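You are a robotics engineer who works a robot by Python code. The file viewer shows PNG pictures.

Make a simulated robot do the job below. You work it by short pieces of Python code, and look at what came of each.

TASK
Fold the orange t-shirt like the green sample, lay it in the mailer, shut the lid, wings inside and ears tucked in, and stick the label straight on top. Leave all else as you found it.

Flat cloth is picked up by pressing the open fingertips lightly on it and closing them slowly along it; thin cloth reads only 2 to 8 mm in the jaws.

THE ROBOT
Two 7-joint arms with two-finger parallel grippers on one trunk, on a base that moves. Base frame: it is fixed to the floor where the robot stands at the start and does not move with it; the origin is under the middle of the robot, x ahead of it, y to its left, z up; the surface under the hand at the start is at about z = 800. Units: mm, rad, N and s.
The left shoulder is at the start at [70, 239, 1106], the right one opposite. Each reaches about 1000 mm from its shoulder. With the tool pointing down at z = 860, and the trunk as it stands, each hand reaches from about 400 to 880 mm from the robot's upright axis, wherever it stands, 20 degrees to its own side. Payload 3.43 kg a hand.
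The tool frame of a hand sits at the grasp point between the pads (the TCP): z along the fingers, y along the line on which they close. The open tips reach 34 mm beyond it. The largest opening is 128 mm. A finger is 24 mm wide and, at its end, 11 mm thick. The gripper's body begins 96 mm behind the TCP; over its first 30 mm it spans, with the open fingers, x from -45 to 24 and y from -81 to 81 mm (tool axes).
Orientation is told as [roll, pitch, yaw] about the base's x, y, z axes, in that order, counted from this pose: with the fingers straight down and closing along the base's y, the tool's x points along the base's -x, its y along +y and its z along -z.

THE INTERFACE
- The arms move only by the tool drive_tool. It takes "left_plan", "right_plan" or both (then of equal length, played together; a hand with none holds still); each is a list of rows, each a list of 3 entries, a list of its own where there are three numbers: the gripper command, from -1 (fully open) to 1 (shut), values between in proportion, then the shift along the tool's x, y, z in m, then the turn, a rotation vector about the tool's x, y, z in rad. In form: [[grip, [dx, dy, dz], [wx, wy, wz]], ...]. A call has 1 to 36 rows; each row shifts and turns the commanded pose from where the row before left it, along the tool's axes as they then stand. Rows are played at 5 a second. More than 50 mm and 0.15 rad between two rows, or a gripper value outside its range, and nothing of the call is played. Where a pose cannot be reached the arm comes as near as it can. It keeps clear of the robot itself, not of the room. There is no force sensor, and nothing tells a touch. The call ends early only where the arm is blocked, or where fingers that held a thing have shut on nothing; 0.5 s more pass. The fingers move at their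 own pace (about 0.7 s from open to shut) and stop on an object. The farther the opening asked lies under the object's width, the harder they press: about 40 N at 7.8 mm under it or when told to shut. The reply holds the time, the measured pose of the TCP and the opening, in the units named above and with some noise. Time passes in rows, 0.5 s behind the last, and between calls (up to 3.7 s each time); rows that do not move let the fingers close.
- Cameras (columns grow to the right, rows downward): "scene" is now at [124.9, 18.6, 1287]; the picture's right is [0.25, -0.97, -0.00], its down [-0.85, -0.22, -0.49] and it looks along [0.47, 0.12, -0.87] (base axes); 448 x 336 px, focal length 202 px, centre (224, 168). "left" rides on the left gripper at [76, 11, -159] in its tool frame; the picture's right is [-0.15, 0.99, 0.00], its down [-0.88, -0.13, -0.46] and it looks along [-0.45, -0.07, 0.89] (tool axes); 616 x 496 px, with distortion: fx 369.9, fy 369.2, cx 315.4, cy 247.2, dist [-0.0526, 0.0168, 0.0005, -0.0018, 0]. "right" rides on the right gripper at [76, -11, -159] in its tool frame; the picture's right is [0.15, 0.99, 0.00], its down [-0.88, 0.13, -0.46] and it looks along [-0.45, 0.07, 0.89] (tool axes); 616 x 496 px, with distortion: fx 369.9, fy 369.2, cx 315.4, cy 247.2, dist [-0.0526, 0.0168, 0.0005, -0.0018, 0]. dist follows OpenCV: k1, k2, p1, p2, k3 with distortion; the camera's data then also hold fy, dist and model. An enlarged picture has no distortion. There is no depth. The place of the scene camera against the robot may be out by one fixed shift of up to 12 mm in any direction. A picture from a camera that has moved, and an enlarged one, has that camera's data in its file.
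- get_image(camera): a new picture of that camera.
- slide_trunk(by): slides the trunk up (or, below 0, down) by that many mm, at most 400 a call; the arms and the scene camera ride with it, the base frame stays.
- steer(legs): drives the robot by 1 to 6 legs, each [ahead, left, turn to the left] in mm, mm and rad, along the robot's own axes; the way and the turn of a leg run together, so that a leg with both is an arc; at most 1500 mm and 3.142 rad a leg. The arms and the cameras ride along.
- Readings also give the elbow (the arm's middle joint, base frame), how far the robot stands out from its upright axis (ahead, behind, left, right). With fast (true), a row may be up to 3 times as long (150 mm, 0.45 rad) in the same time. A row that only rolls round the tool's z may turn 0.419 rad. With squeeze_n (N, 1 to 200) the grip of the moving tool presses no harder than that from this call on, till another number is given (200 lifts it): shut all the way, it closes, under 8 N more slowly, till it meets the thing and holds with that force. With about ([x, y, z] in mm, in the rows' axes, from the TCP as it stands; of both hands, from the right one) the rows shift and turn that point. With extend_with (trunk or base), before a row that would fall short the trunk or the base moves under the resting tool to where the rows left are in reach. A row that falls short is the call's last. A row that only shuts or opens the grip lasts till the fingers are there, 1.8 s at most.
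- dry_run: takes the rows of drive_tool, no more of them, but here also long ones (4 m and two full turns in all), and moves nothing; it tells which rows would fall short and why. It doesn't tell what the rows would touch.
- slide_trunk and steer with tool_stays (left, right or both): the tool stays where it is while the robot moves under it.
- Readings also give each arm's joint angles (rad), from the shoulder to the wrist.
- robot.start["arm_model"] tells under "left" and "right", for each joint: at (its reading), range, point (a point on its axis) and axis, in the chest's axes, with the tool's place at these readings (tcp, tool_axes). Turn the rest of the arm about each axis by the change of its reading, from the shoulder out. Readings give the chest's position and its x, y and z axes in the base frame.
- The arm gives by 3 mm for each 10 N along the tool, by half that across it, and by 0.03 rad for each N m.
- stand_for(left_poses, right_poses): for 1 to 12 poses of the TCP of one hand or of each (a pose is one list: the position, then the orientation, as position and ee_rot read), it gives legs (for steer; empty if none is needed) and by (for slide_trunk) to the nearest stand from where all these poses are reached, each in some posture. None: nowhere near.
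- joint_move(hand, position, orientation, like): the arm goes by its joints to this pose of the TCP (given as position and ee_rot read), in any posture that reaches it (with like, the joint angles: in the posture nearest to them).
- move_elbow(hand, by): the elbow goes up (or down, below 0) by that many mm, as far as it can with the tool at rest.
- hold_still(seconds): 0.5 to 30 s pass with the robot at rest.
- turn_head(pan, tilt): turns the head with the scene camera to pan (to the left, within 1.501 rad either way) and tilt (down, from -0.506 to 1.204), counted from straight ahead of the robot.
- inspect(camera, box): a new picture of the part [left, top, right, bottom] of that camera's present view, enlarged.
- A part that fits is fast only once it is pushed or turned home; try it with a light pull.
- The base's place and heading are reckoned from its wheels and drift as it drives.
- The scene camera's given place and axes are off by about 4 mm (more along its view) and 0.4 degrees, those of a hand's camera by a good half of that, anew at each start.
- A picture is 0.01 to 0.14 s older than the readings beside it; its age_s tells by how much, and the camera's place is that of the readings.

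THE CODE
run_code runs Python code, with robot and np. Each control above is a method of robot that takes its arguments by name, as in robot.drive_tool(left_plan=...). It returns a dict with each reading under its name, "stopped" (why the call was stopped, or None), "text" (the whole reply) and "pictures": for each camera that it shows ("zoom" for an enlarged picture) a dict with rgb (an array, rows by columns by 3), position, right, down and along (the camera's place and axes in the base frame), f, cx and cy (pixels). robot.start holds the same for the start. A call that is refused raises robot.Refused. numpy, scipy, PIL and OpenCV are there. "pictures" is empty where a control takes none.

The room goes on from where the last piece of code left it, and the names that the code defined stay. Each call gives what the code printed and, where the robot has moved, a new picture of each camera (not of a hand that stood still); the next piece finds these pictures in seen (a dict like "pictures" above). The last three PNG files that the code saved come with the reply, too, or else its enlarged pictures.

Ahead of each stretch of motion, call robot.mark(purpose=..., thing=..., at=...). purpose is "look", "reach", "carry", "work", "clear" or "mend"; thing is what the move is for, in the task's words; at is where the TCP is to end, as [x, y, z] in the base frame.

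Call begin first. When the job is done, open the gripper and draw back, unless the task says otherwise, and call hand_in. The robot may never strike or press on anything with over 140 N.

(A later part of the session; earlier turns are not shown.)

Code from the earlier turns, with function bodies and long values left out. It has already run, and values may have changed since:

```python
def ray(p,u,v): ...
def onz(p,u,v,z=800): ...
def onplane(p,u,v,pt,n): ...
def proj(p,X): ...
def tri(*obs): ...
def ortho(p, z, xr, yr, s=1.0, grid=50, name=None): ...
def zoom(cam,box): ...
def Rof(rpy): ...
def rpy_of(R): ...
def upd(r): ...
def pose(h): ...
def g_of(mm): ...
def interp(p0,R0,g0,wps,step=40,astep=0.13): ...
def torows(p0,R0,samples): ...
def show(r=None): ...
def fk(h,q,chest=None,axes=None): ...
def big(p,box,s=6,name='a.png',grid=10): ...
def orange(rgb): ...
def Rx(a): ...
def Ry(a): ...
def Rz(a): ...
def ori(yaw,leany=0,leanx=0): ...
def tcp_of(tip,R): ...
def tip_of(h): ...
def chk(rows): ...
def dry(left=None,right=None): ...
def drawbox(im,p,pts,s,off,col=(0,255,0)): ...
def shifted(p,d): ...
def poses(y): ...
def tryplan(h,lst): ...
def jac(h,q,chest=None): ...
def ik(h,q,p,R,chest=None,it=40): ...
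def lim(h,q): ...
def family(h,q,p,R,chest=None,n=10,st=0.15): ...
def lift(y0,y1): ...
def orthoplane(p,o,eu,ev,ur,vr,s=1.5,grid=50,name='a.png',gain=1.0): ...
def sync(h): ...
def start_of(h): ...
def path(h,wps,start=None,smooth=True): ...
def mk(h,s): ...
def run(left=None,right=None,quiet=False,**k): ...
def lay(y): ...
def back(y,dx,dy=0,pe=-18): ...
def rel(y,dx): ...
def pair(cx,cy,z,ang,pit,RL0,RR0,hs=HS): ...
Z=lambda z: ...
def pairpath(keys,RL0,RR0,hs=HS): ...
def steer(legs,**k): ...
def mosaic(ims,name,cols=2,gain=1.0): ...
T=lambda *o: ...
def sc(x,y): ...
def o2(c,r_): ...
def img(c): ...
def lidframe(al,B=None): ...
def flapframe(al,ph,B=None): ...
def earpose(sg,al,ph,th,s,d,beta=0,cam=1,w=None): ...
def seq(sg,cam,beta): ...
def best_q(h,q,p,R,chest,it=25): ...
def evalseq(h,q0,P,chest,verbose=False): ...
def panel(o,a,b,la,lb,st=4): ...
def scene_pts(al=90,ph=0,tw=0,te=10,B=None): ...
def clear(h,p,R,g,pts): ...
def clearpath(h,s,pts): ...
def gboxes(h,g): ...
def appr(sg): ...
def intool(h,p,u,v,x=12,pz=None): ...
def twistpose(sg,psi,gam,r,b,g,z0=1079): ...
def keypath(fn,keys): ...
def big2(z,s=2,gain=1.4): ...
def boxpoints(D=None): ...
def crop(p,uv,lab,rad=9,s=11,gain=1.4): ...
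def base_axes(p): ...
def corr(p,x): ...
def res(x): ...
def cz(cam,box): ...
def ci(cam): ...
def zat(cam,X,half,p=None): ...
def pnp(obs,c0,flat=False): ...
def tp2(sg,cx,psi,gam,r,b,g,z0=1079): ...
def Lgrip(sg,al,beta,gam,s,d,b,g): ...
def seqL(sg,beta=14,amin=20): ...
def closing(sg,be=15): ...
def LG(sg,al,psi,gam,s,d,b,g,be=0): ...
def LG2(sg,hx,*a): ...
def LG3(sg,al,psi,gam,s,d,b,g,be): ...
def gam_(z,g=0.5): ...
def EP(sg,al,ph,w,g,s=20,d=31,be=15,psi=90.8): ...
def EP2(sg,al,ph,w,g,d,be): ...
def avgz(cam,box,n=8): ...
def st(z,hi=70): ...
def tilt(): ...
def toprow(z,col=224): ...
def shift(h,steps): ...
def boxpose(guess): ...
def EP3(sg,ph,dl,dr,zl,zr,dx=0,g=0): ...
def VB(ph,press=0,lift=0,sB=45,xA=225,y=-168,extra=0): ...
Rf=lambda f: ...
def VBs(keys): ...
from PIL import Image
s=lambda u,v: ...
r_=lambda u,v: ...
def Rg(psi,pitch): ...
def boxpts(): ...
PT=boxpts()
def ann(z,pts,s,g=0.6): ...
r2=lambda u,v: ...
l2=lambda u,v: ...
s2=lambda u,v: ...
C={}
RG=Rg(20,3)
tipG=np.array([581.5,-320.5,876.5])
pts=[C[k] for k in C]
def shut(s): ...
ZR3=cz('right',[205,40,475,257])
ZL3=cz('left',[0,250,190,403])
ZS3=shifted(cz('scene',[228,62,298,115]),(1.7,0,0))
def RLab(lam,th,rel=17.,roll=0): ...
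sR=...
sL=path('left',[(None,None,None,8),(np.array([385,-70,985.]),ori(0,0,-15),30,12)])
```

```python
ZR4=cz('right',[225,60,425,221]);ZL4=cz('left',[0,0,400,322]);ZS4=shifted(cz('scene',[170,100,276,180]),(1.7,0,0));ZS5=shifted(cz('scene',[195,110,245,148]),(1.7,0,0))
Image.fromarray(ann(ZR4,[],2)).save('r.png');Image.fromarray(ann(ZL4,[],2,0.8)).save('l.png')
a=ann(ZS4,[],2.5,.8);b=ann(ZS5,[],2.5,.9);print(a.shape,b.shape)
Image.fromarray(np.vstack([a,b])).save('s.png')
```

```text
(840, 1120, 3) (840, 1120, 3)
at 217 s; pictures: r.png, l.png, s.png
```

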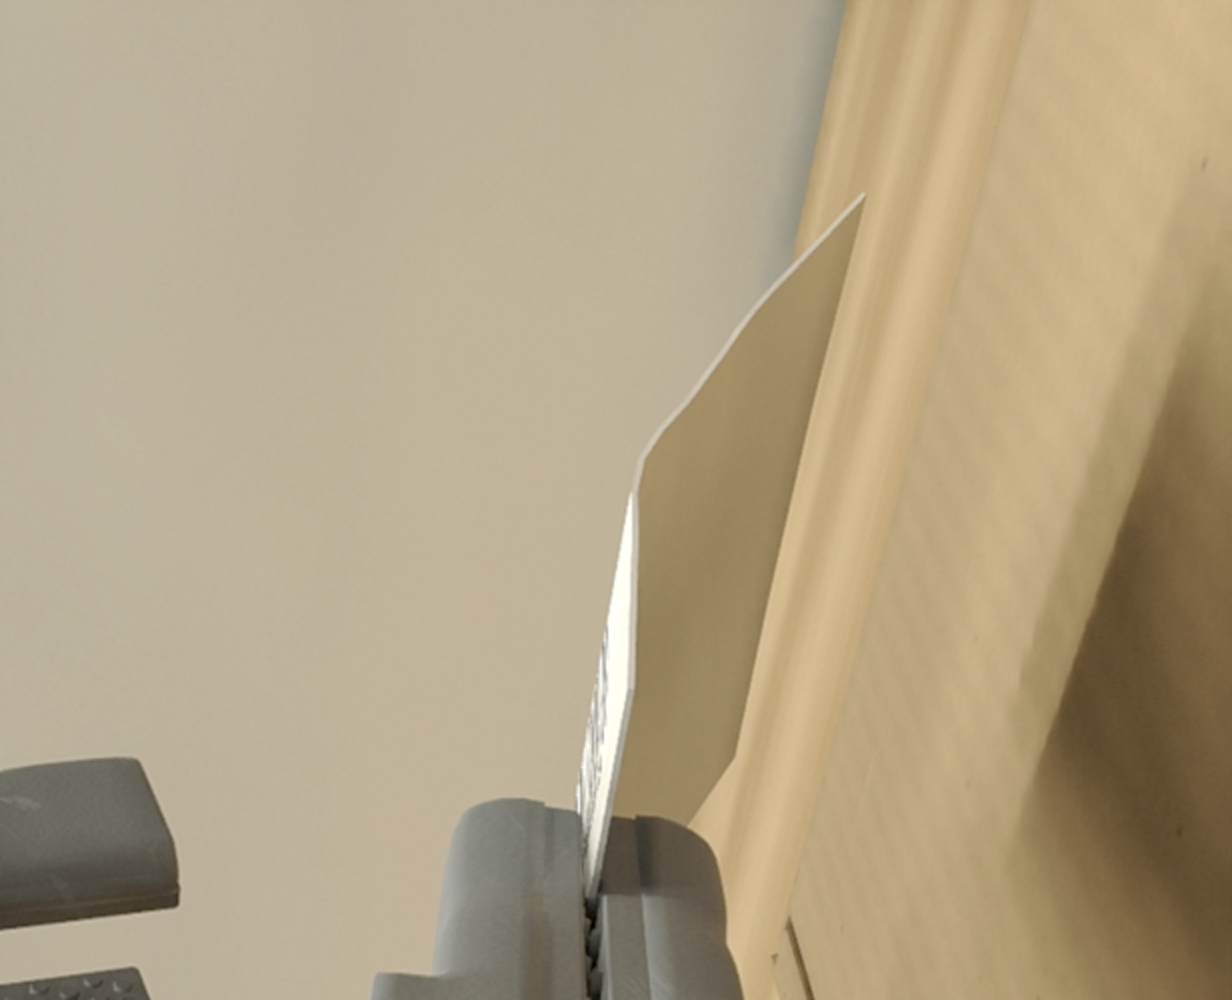

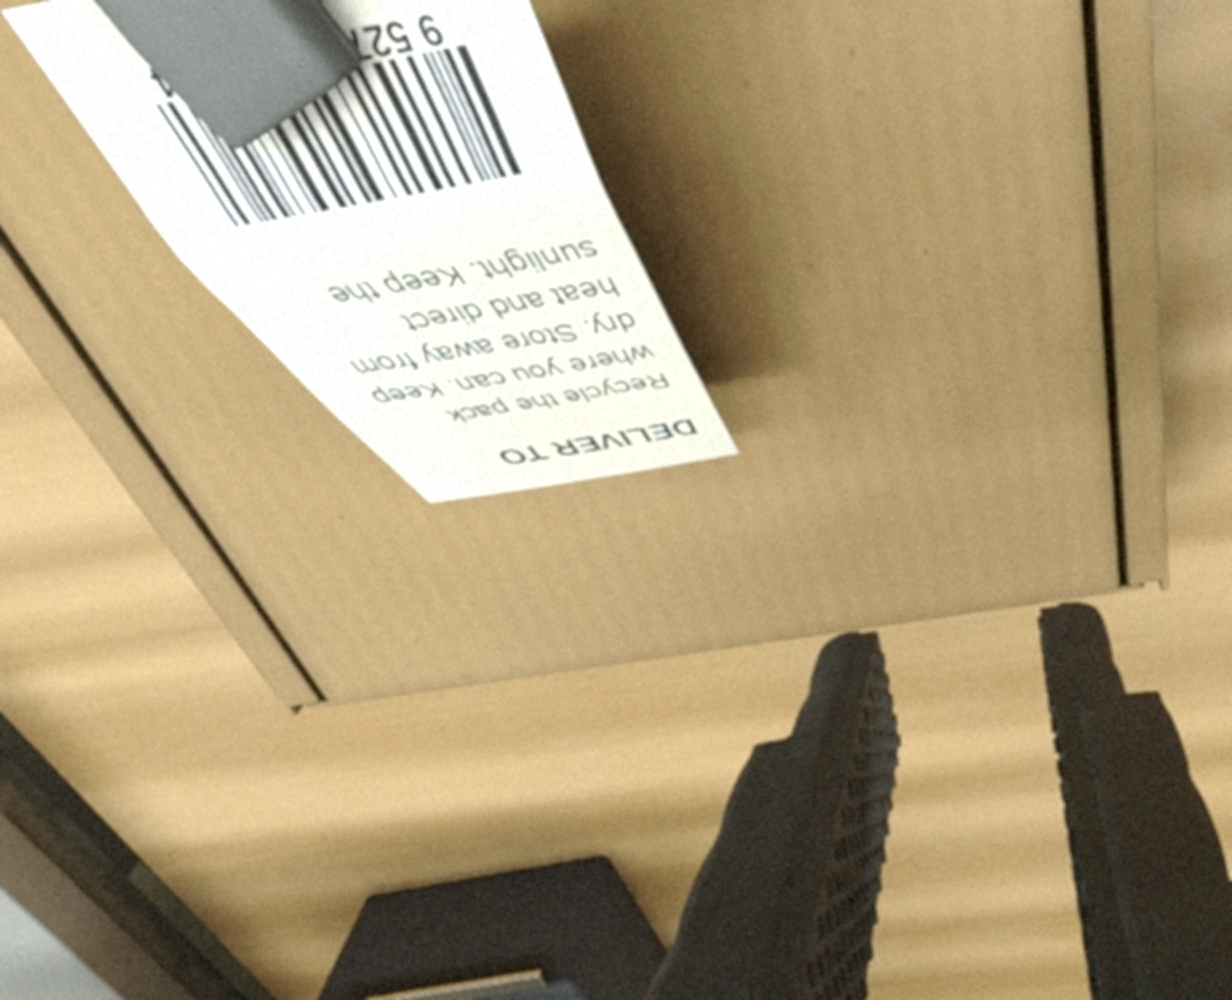

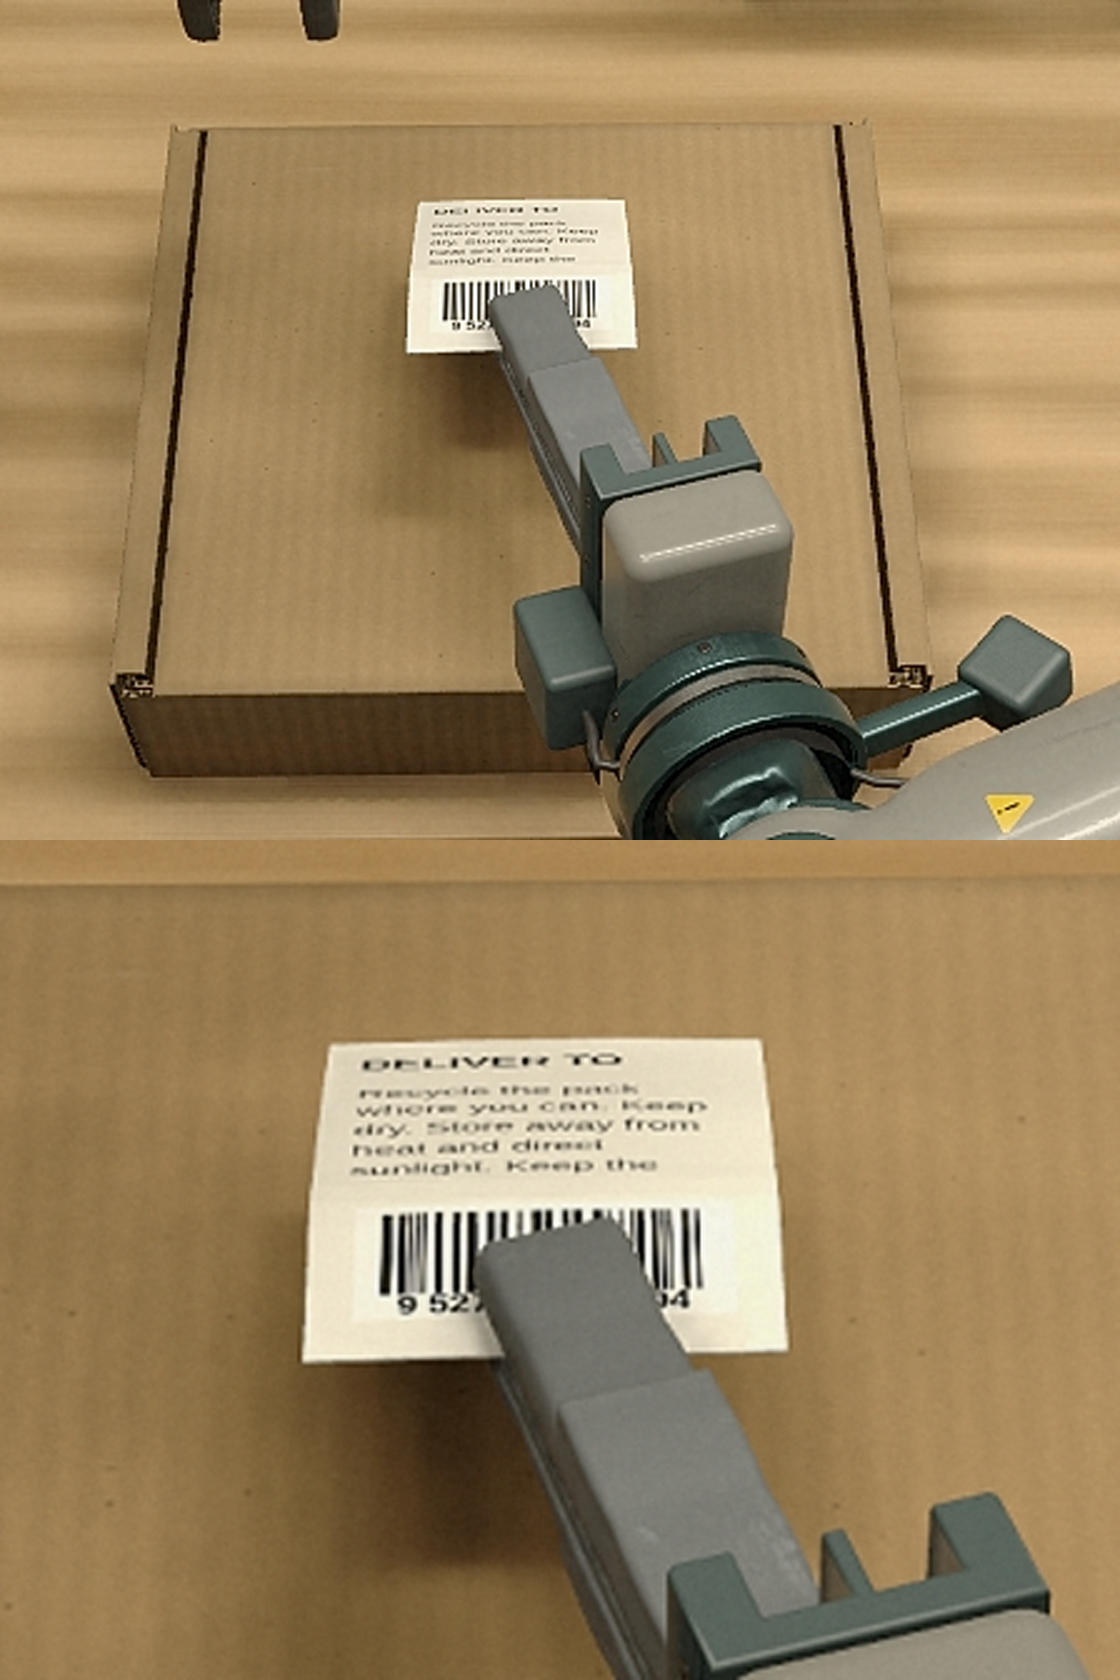

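```python
r4=lambda u,v:(ZR4,u/2,v/2);l4=lambda u,v:(ZL4,u/2,v/2);s4=lambda u,v:(ZS4,u/2.5,v/2.5);s5=lambda u,v:(ZS5,u/2.5,(v-840)/2.5)
FLh=tri(r4(735,757),l4(738,454));FRh=tri(r4(864,194),l4(430,502));NRh=tri(r4(632,690),l4(1,9))
print('FL',FLh,tri(r4(735,757),l4(738,454),s5(330,1043)));print('FR',FRh,tri(r4(864,194),l4(430,502),s5(761,1038)));print('NR',NRh,tri(r4(632,690),l4(1,9),s5(789,1351)))
print('kinkR',tri(r4(642,460),l4(180,262)))
zf=(FLh[0][2]+FRh[0][2])/2
def ang(a,b): d=np.array(b)-np.array(a);return round(float(np.degrees(np.arctan2(d[1],d[0]))),2),round(float(np.linalg.norm(d)),1)
a,b=onz(*l4(738,454),zf),onz(*l4(430,502),zf);print('left cam far edge',a.round(1),b.round(1),ang(b,a))
a,b=onz(*s5(330,1043),zf),onz(*s5(761,1038),zf);print('scene far edge',a.round(1),b.round(1),ang(b,a))
zn=NRh[0][2];a,b=onz(*s5(302,1362),zn),onz(*s5(789,1351),zn);print('scene near edge',a.round(1),b.round(1),ang(b,a))
for nm,pp in dict(Lback=[l4(1122,586),l4(326,701)],Lleft=[l4(1084,0),l4(1120,584)],Lright=[l4(0,226),l4(326,700)],Sback=[s4(208,130),s4(834,124)],Sfront=[s4(153,695),s4(890,688)],Sleft=[s4(154,678),s4(208,131)],Sright=[s4(889,668),s4(834,125)]).items():
    a,b=[onz(*q,867) for q in pp];print(nm,a.round(1),b.round(1),ang(a,b))
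print('lid back left corner',tri(l4(1122,586),r4(789,919)))
print(tip_of('right'))
```

```text
FL (array([ 367.4, -119.7,  910.3]), [1.5, 1.5]) (array([ 367.2, -120.1,  910.1]), [1.7, 1.5, 0.7])
FR (array([ 367.6, -194.8,  910.2]), [1.3, 1.3]) (array([ 367.4, -195.5,  910. ]), [1.7, 1.2, 1.2])
NR (array([ 263.9, -195.3,  951. ]), [1.3, 1.3]) (array([ 263.6, -196.1,  950.8]), [1.6, 1.1, 0.9])
kinkR (array([ 301.4, -195.1,  945.1]), [1.6, 1.6])
left cam far edge [ 368.7 -120.9  910.2] [ 368.5 -196.1  910.2] (89.87, 75.1)
scene far edge [ 366.7 -120.8  910.2] [ 366.7 -196.6  910.2] (90.05, 75.8)
scene near edge [ 262.3 -120.7  951. ] [ 263.3 -196.9  951. ] (90.79, 76.3)
Lback [449.2 -29.8 867. ] [ 448.7 -285.9  867. ] (-90.09, 256.1)
Lleft [299.7 -29.6 867. ] [448.3 -30.3 867. ] (-0.29, 148.6)
Lright [ 304.9 -284.6  867. ] [ 448.4 -285.7  867. ] (-0.42, 143.4)
Sback [446.9 -31.1 867. ] [ 446.6 -285.7  867. ] (-90.08, 254.6)
Sfront [182.1 -29.8 867. ] [ 180.9 -284.2  867. ] (-90.27, 254.5)
Sleft [188.9 -29.6 867. ] [446.4 -31.1 867. ] (-0.34, 257.5)
Sright [ 188.9 -284.6  867. ] [ 446.  -285.7  867. ] (-0.23, 257.1)
lid back left corner (array([447.4, -29.1, 867.8]), [1.3, 1.3])
[ 281.08791907 -158.00068977  946.56392709]
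at 217 s; pictures: none, as the robot has not moved
```

```python
yl=-157.6
sR=shut(path('right',[(np.array([283.5,yl,899.]),RLab(-0.35,5),0,5),(np.array([279.5,yl,887.]),RLab(-0.35,5),0,4)]))
sL=path('left',[(np.array([365,-135,950.]),ori(0,0,-6),30,5),(np.array([355,yl,900.]),ori(0,0,0),30,4)])
clearpath('right',sR,{k:PT[k] for k in('mailer','table')});dry(sL,sR)
robot.mark(purpose='carry',thing='label',at=sR[-1][0].round(0).tolist())
r=run(sL,sR)
ZR5=cz('right',[205,40,475,257]);ZS6=shifted(cz('scene',[170,100,276,180]),(1.7,0,0));L5=ci('left')
Image.fromarray(ann(ZR5,[],2)).save('r.png');Image.fromarray(ann(ZS6,[],2.5,.8)).save('s.png')
```

```text
right {'mailer': (5.1, 'F+', 8), 'table': (28.7, 'rail', 8)}
{'left_plan': (9, (np.float64(17.4), np.float64(0.031))), 'right_plan': (9, (np.float64(12.7), np.float64(0.014)))} every row is in reach
left tip [ 354.7 -157.9  899.6] err [-0.5 -0.4 -0.4] rot err [ 0.2 -0.3 -0.3] gap 28.8 elbow [148.0, 115.0, 1171.0] q [1.18, 0.161, -1.311, 1.239, 1.134, -1.614, 1.021]
right tip [ 279.4 -157.7  888. ] err [-0.  -0.3  1.2] rot err [-0.1  0.3  0.3] gap 0.0 elbow [74.0, -525.0, 1080.0] q [0.97, 0.36, -2.107, 1.841, -0.77, -1.506, 0.464]
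at 220 s; pictures: scene, right, left, r.png, s.png
```

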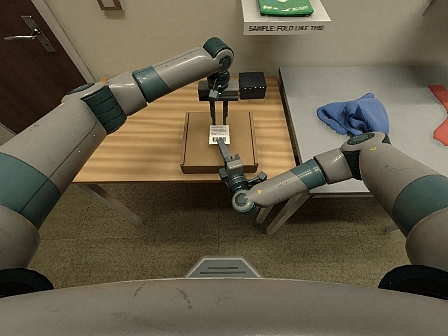

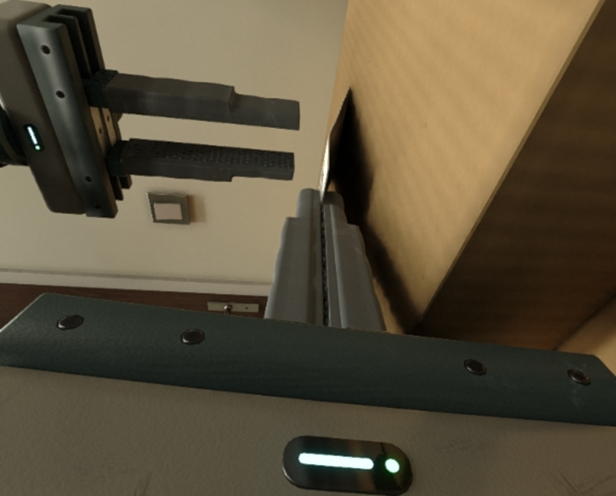

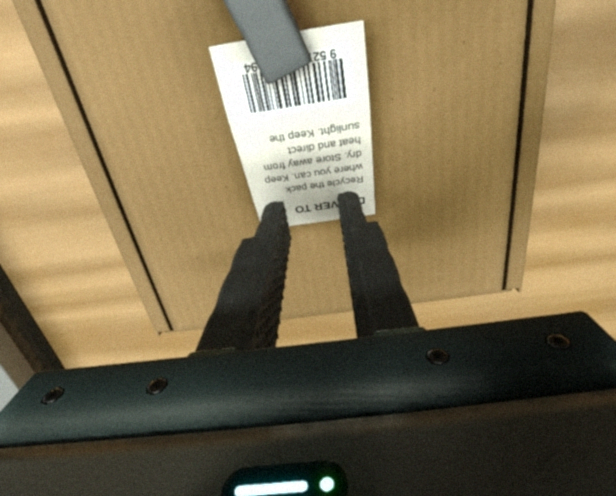

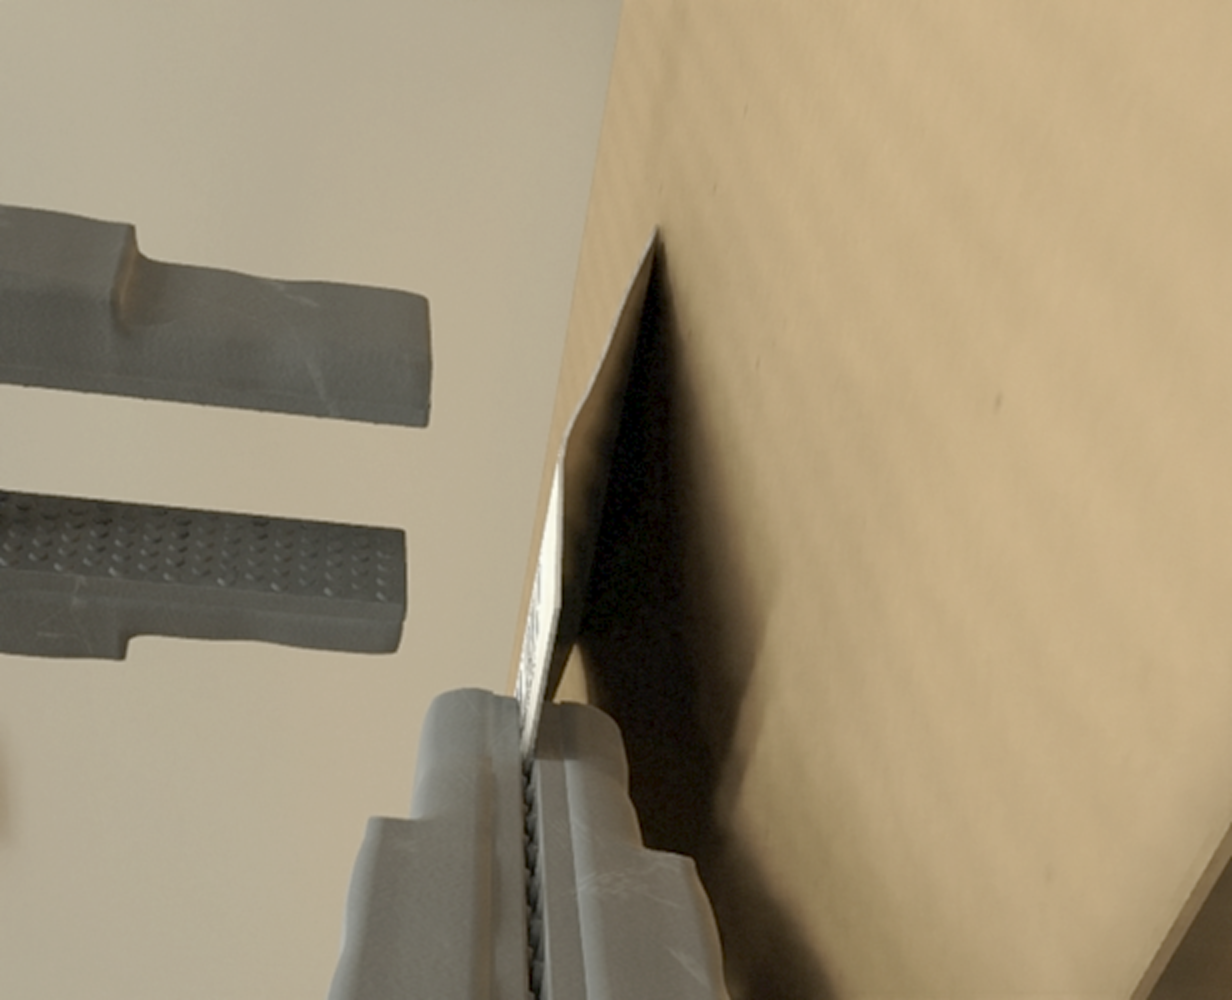

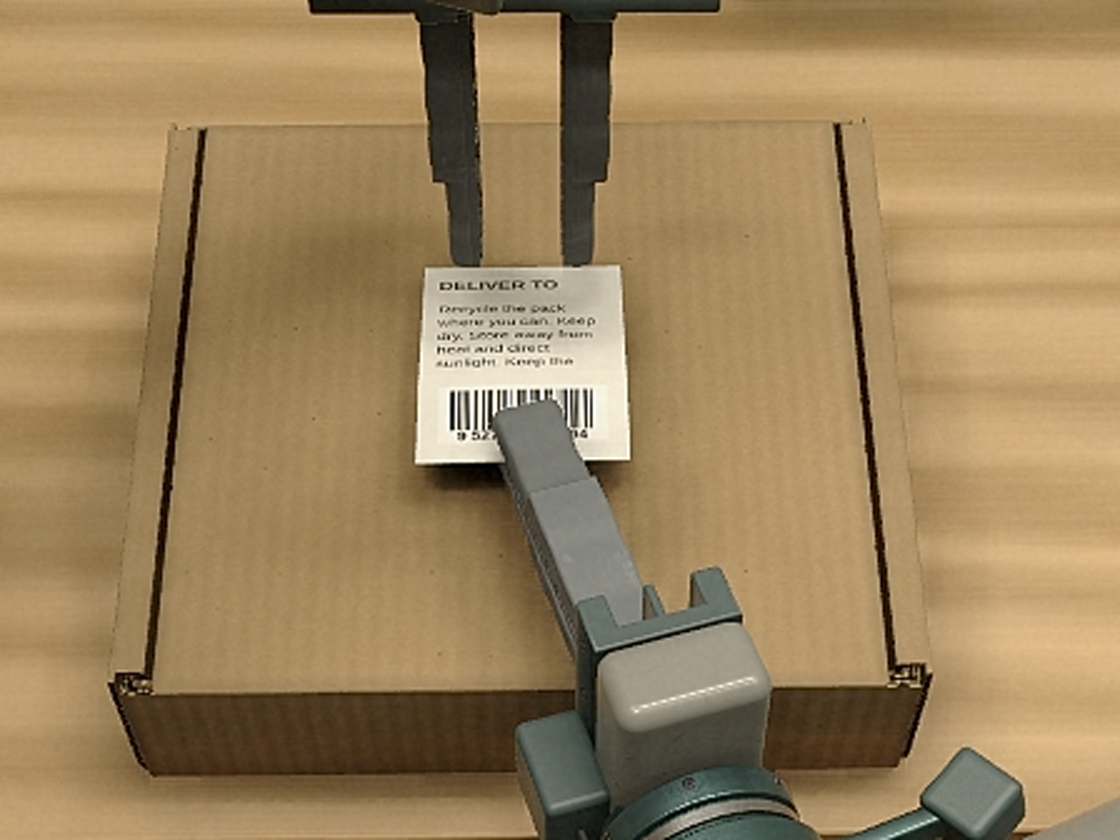

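```python
ZL6=cz('left',[170,0,450,226])
Image.fromarray(ann(ZL6,[],2,0.9)).save('l.png')
ortho(L5,867.5,(200,480),(-320,0),3.5,50,'o.png')
print(tri((ZR5,658/2,227/2),(ZS6,622/2.5,266/2.5)),tri((ZR5,578/2,640/2),(ZS6,425/2.5,267/2.5)))
a,b=onz(ZS6,425/2.5,267/2.5,867.5),onz(ZS6,622/2.5,266/2.5,867.5);print(a,b,ang(b,a))
print('FL L+R',tri((ZR5,578/2,640/2),(L5,375,214)))
```

```text
(array([ 369.8, -195.7,  868. ]), [1.7, 1.7]) (array([ 371.2, -119.9,  867.3]), [1.1, 1.1])
[ 372.15184616 -120.64032141  867.5       ] [ 371.49856557 -197.25193982  867.5       ] (89.51, 76.6)
FL L+R (array([ 372.2, -120. ,  867. ]), [1.7, 1.7])
at 220 s; pictures: l.png, o.png
```

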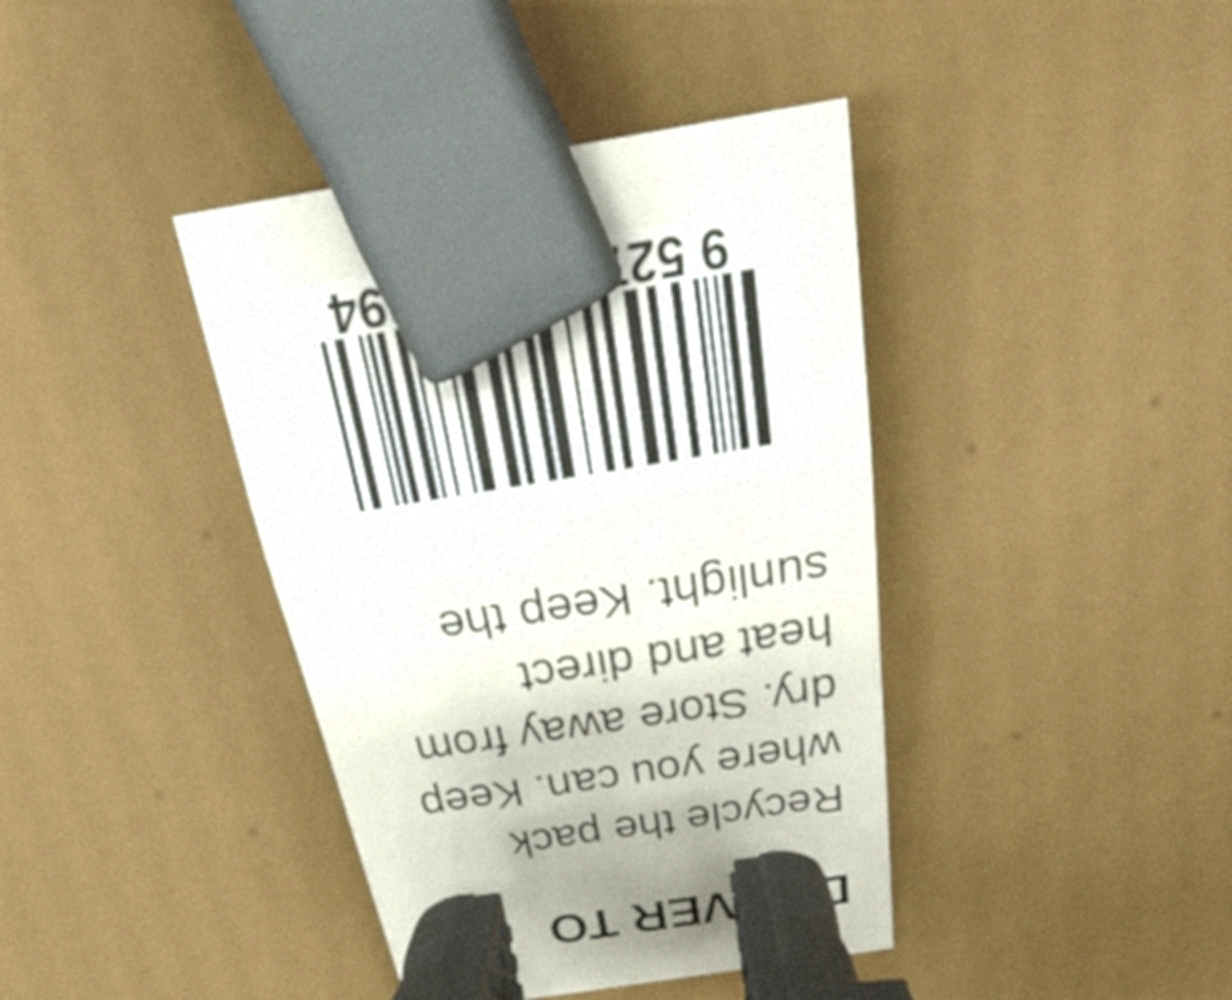

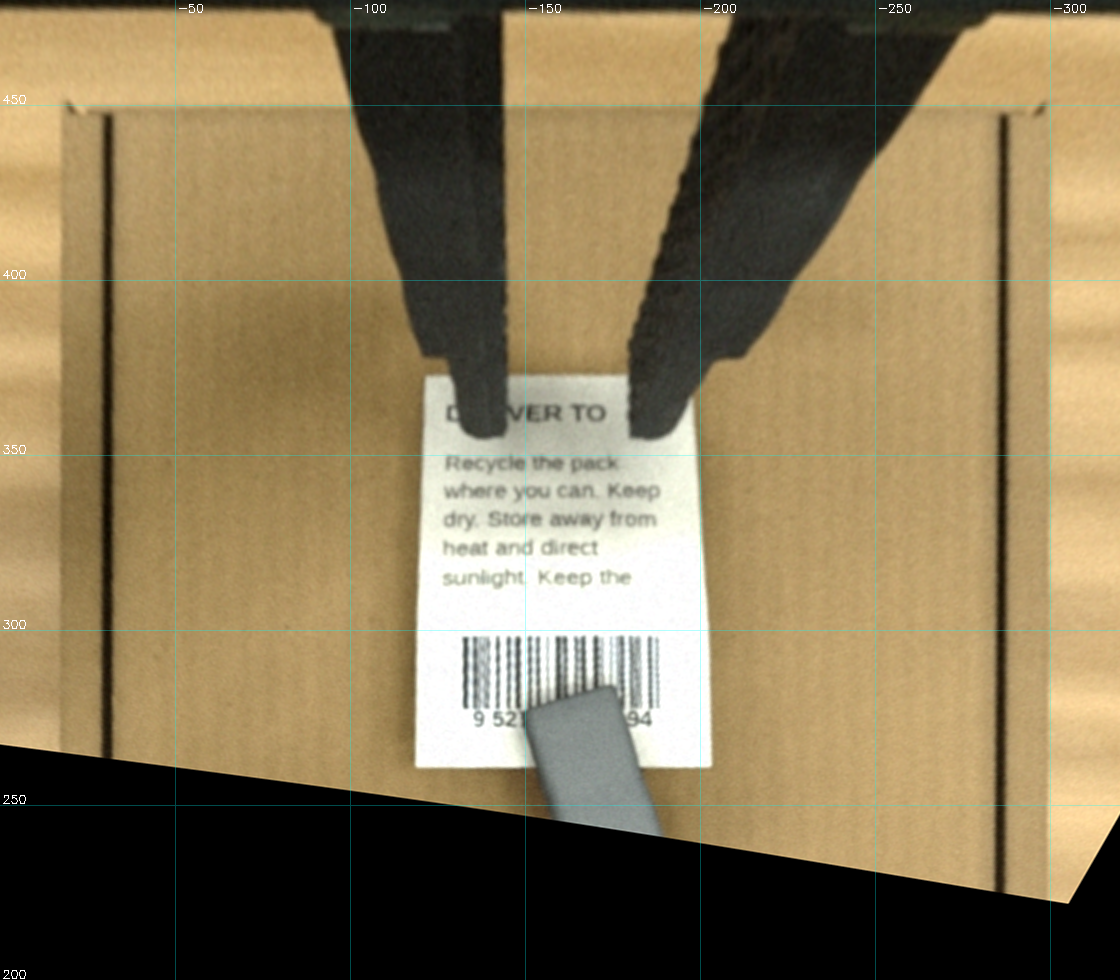

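```python
sL=path('left',[(np.array([356,-158.3,876.]),ori(0,0,0),30,3),(np.array([356,-158.3,862.5]),ori(0,0,0),30,4)])
sR=shut(path('right',[(None,None,0,3),(np.array([280.7,yl,886.]),RLab(-0.35,5),0,4)]))
robot.mark(purpose='work',thing='label',at=sL[-1][0].round(0).tolist())
r=run(sL,sR)
ZR5=cz('right',[205,40,475,257]);ZS6=shifted(cz('scene',[170,100,276,180]),(1.7,0,0));L5=ci('left')
Image.fromarray(ann(ZR5,[],2)).save('r.png');Image.fromarray(ann(ZS6,[],2.5,.8)).save('s.png')
```

```text
left tip [ 355.9 -159.1  866.3] err [-0.3 -0.8  3.8] rot err [-0.  -0.3 -0.3] gap 28.6 elbow [142.0, 107.0, 1155.0] q [1.141, 0.141, -1.323, 1.178, 1.103, -1.562, 0.984]
right tip [ 279.7 -157.9  887.3] err [-0.9 -0.5  1.4] rot err [-0.   0.2  0.3] gap 0.0 elbow [74.0, -525.0, 1080.0] q [0.969, 0.36, -2.105, 1.834, -0.77, -1.501, 0.468]
at 222 s; pictures: scene, left, r.png, s.png
```

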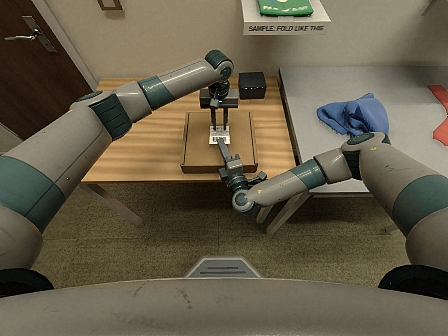

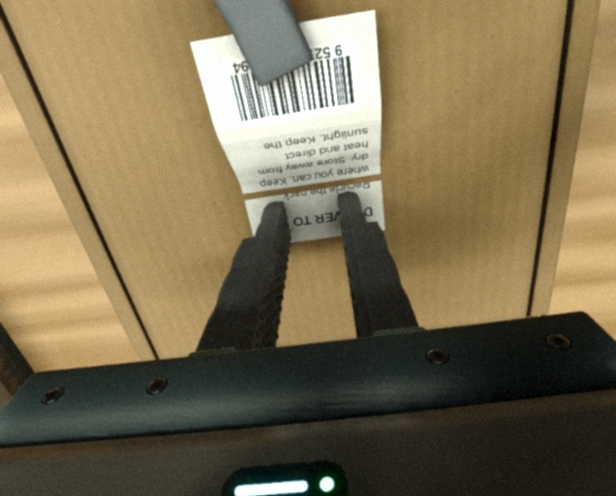

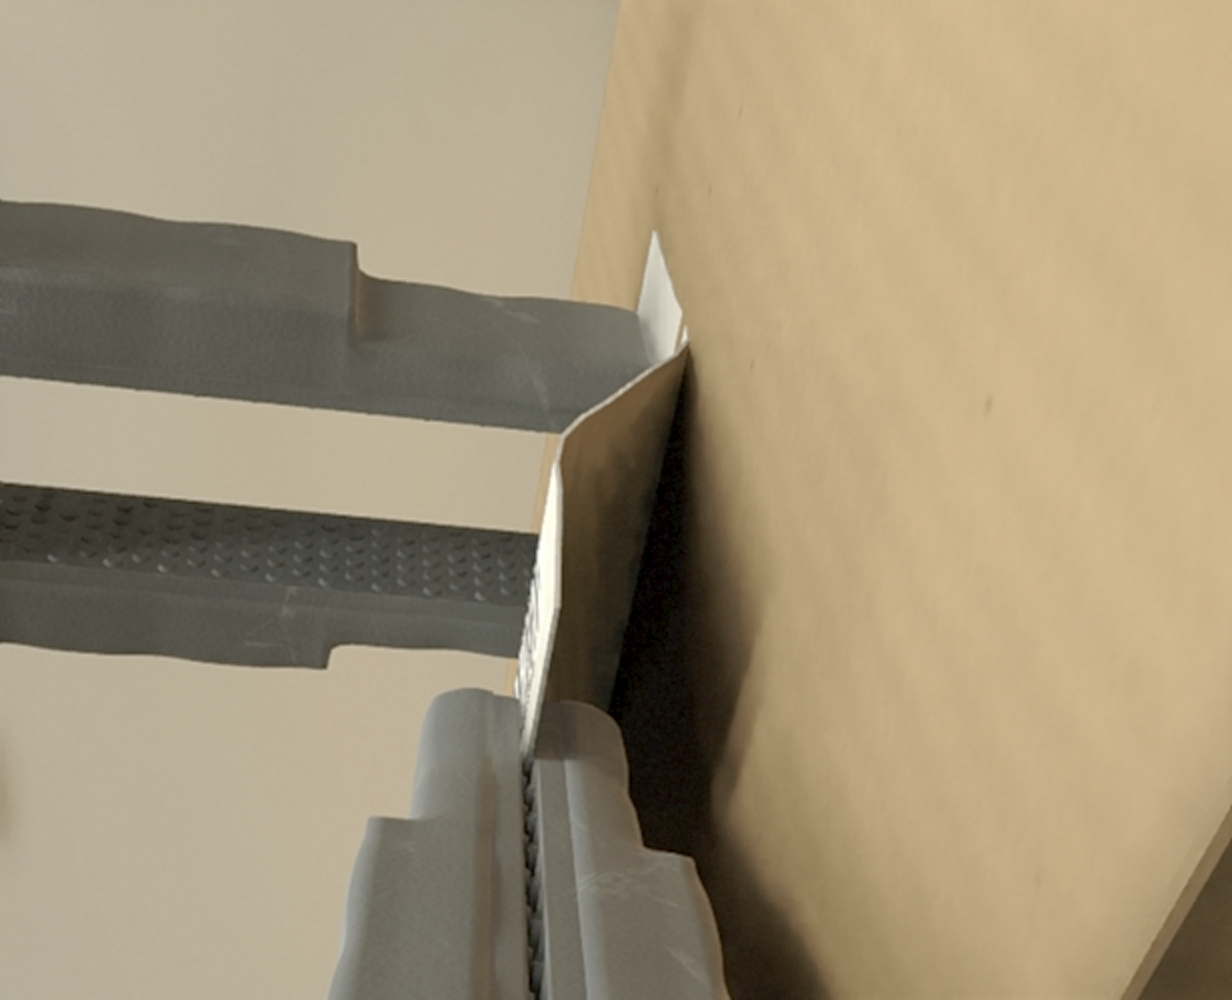

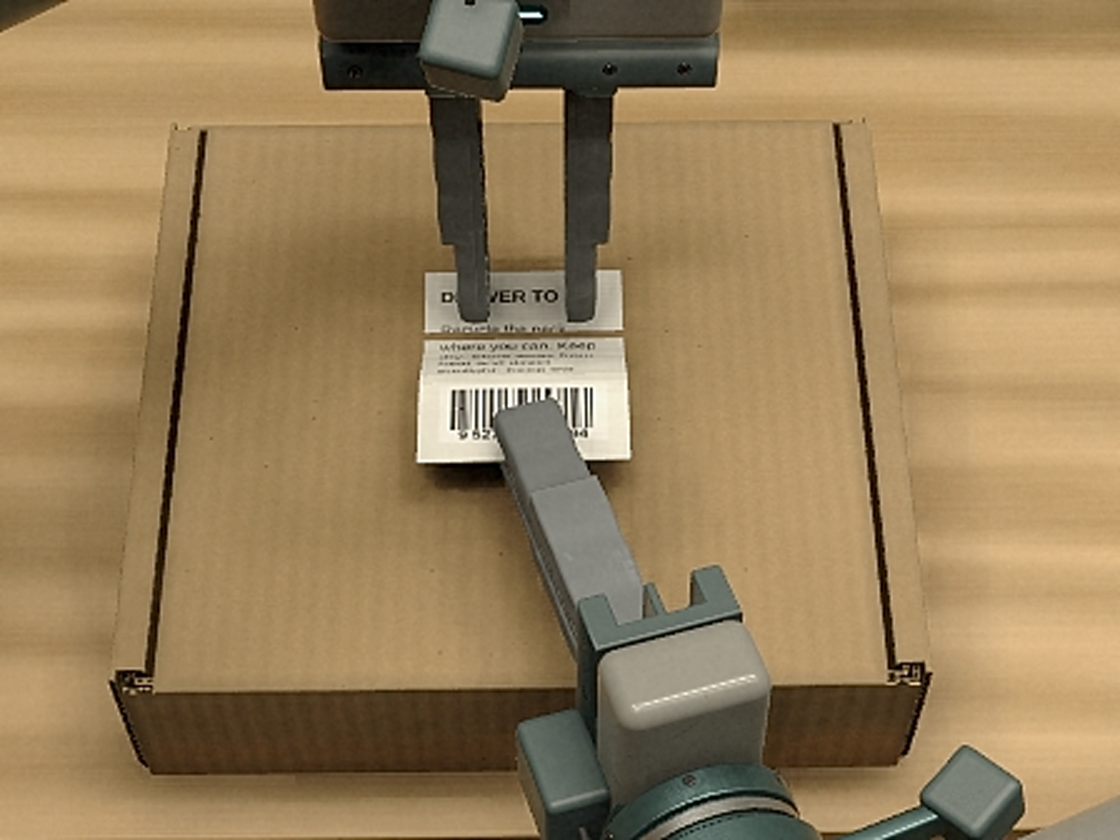

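```python
Rp=RLab(-0.35,5);u=Rp[:,2];t0=np.array([280.7,yl,887.5])
sR=path('right',[(t0,Rp,4,1),(t0,Rp,8,1),(t0-u*2,Rp,8,1),(t0-u*28+[0,0,-1.5],Rp,8,4),(t0-u*62+[0,-4,4],Rp,10,3)])
clearpath('right',sR,{k:PT[k] for k in('mailer','table')})
robot.mark(purpose='clear',thing='label',at=sR[-1][0].round(0).tolist())
r=run(None,sR)
ZR5=cz('right',[205,40,475,257]);ZS6=shifted(cz('scene',[170,100,276,180]),(1.7,0,0));L5=ci('left')
Image.fromarray(ann(ZR5,[],2)).save('r.png');Image.fromarray(ann(ZS6,[],2.5,.8)).save('s.png');Image.fromarray(ann(cz('left',[140,0,450,250]),[],2,.9)).save('l.png')
```

```text
right {'mailer': (1.7, 'F+', 3), 'table': (29.1, 'rail', 0)}
right tip [ 221.7 -179.5  897.5] err [ 0.2 -0.3  1. ] rot err [-0.   0.2  0.2] gap 8.2 elbow [53.0, -549.0, 1067.0] q [0.913, 0.417, -2.133, 1.981, -0.855, -1.602, 0.393]
at 225 s; pictures: scene, right, r.png, s.png, l.png
```

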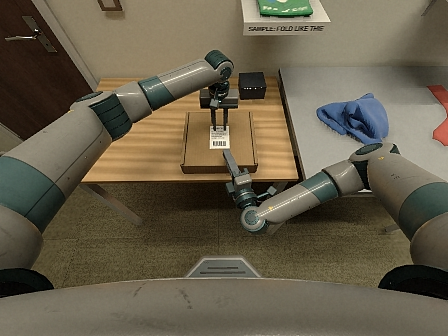

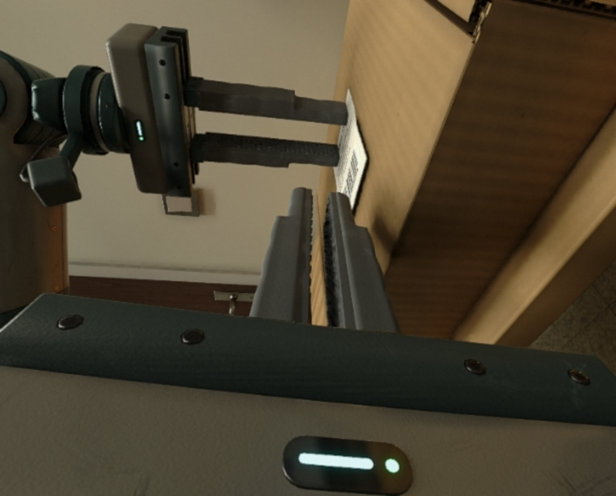

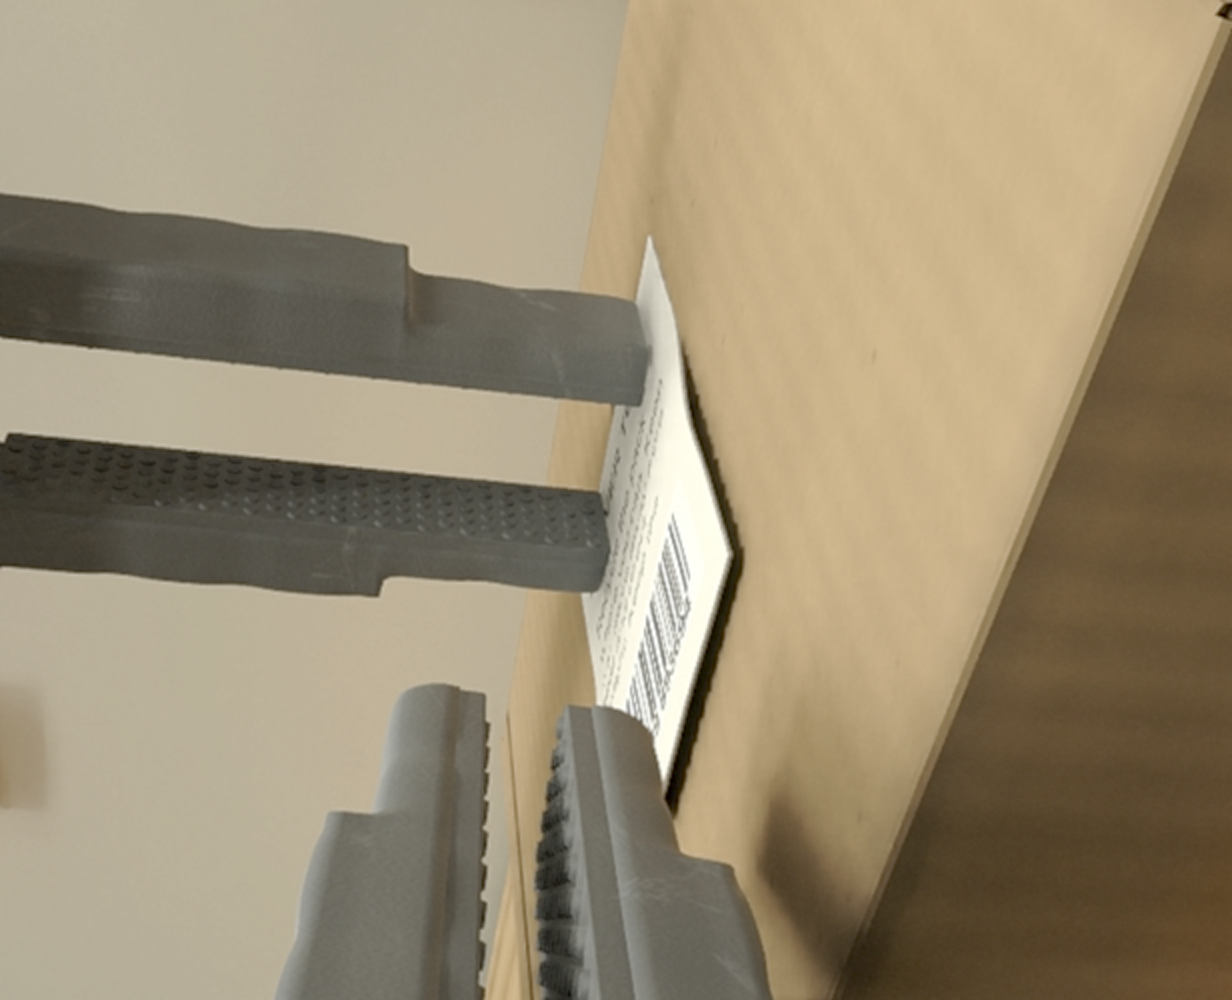

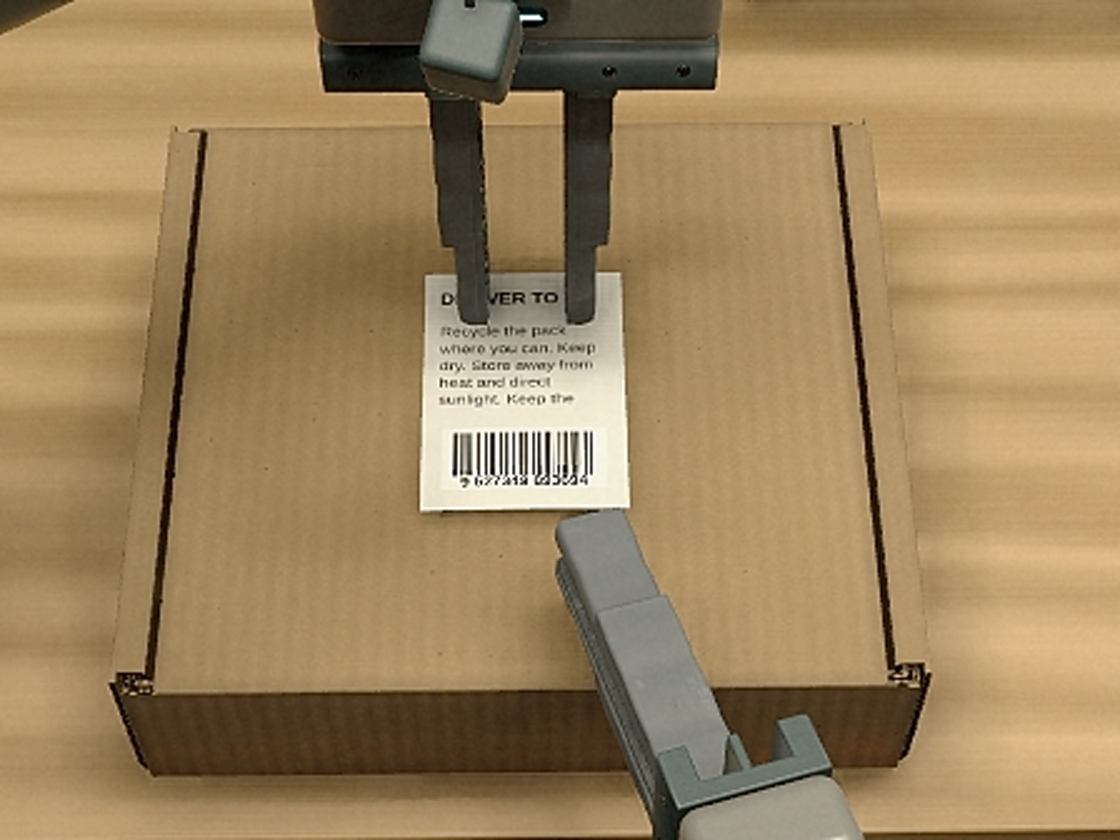

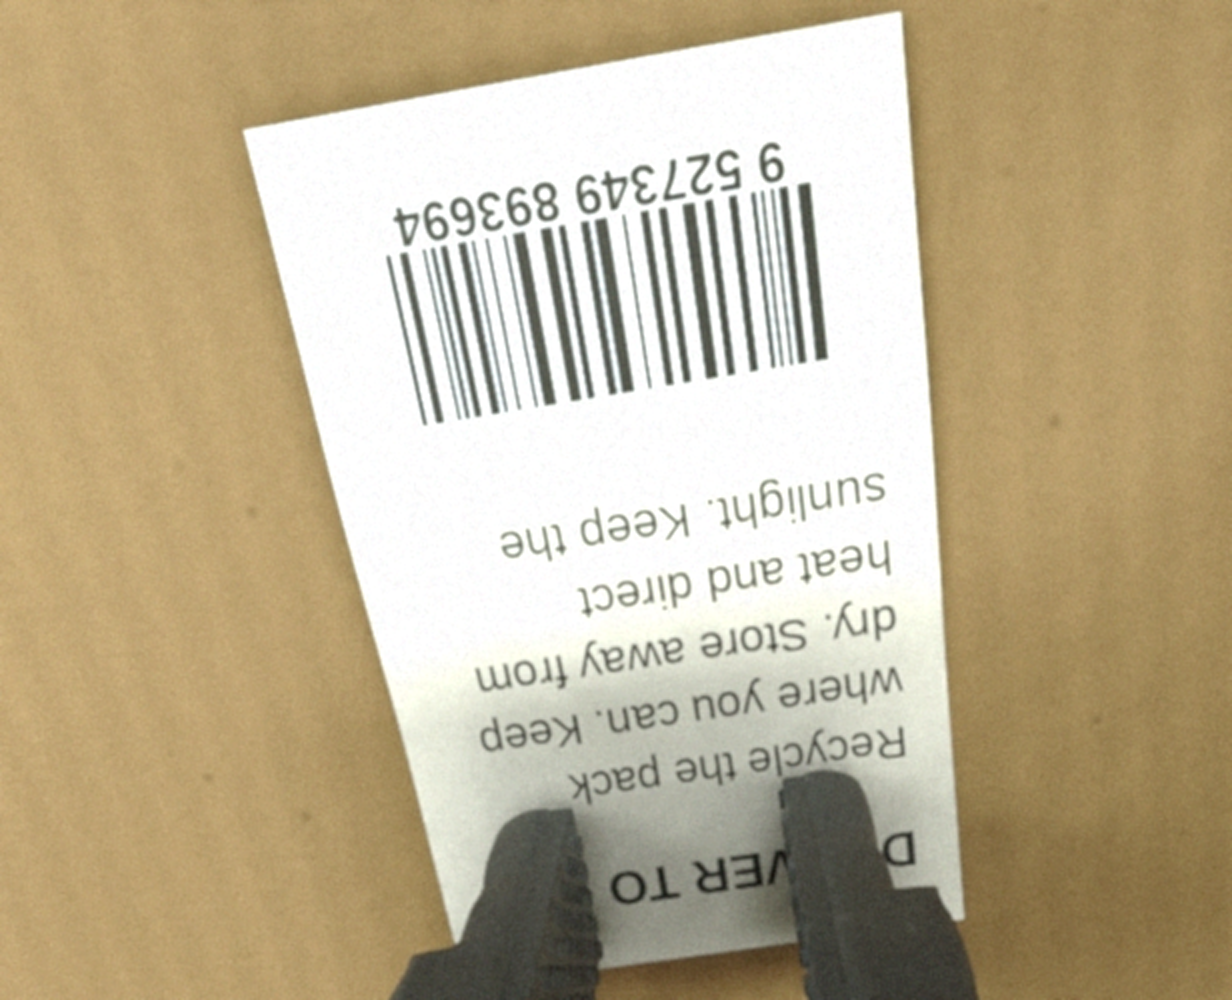

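```python
R0=ori(0,0,0);yy=-157.8
P_=lambda x,z,n:(np.array([x,yy,z]),R0,30,n)
sL=path('left',[P_(356,872,2),P_(335,884,2),P_(313,875,2),P_(313,862,3),P_(313,862,3),P_(313,872,2),P_(294,884,2),P_(274,875,2),P_(274,862,3),P_(274,862,2)])
robot.mark(purpose='work',thing='label',at=sL[-1][0].round(0).tolist())
r=run(sL,None)
ZR5=cz('right',[205,40,475,257]);ZS6=shifted(cz('scene',[170,100,276,180]),(1.7,0,0));L5=ci('left')
Image.fromarray(ann(ZR5,[],2)).save('r.png');Image.fromarray(ann(ZS6,[],2.5,.8)).save('s.png')
```

```text
left tip [ 274.2 -158.   866.1] err [ 0.  -0.2  4.1] rot err [-0.  -0.3 -0.3] gap 28.6 elbow [127.0, 149.0, 1134.0] q [1.082, 0.241, -1.354, 1.52, 1.084, -1.625, 1.216]
at 229 s; pictures: scene, left, r.png, s.png
```

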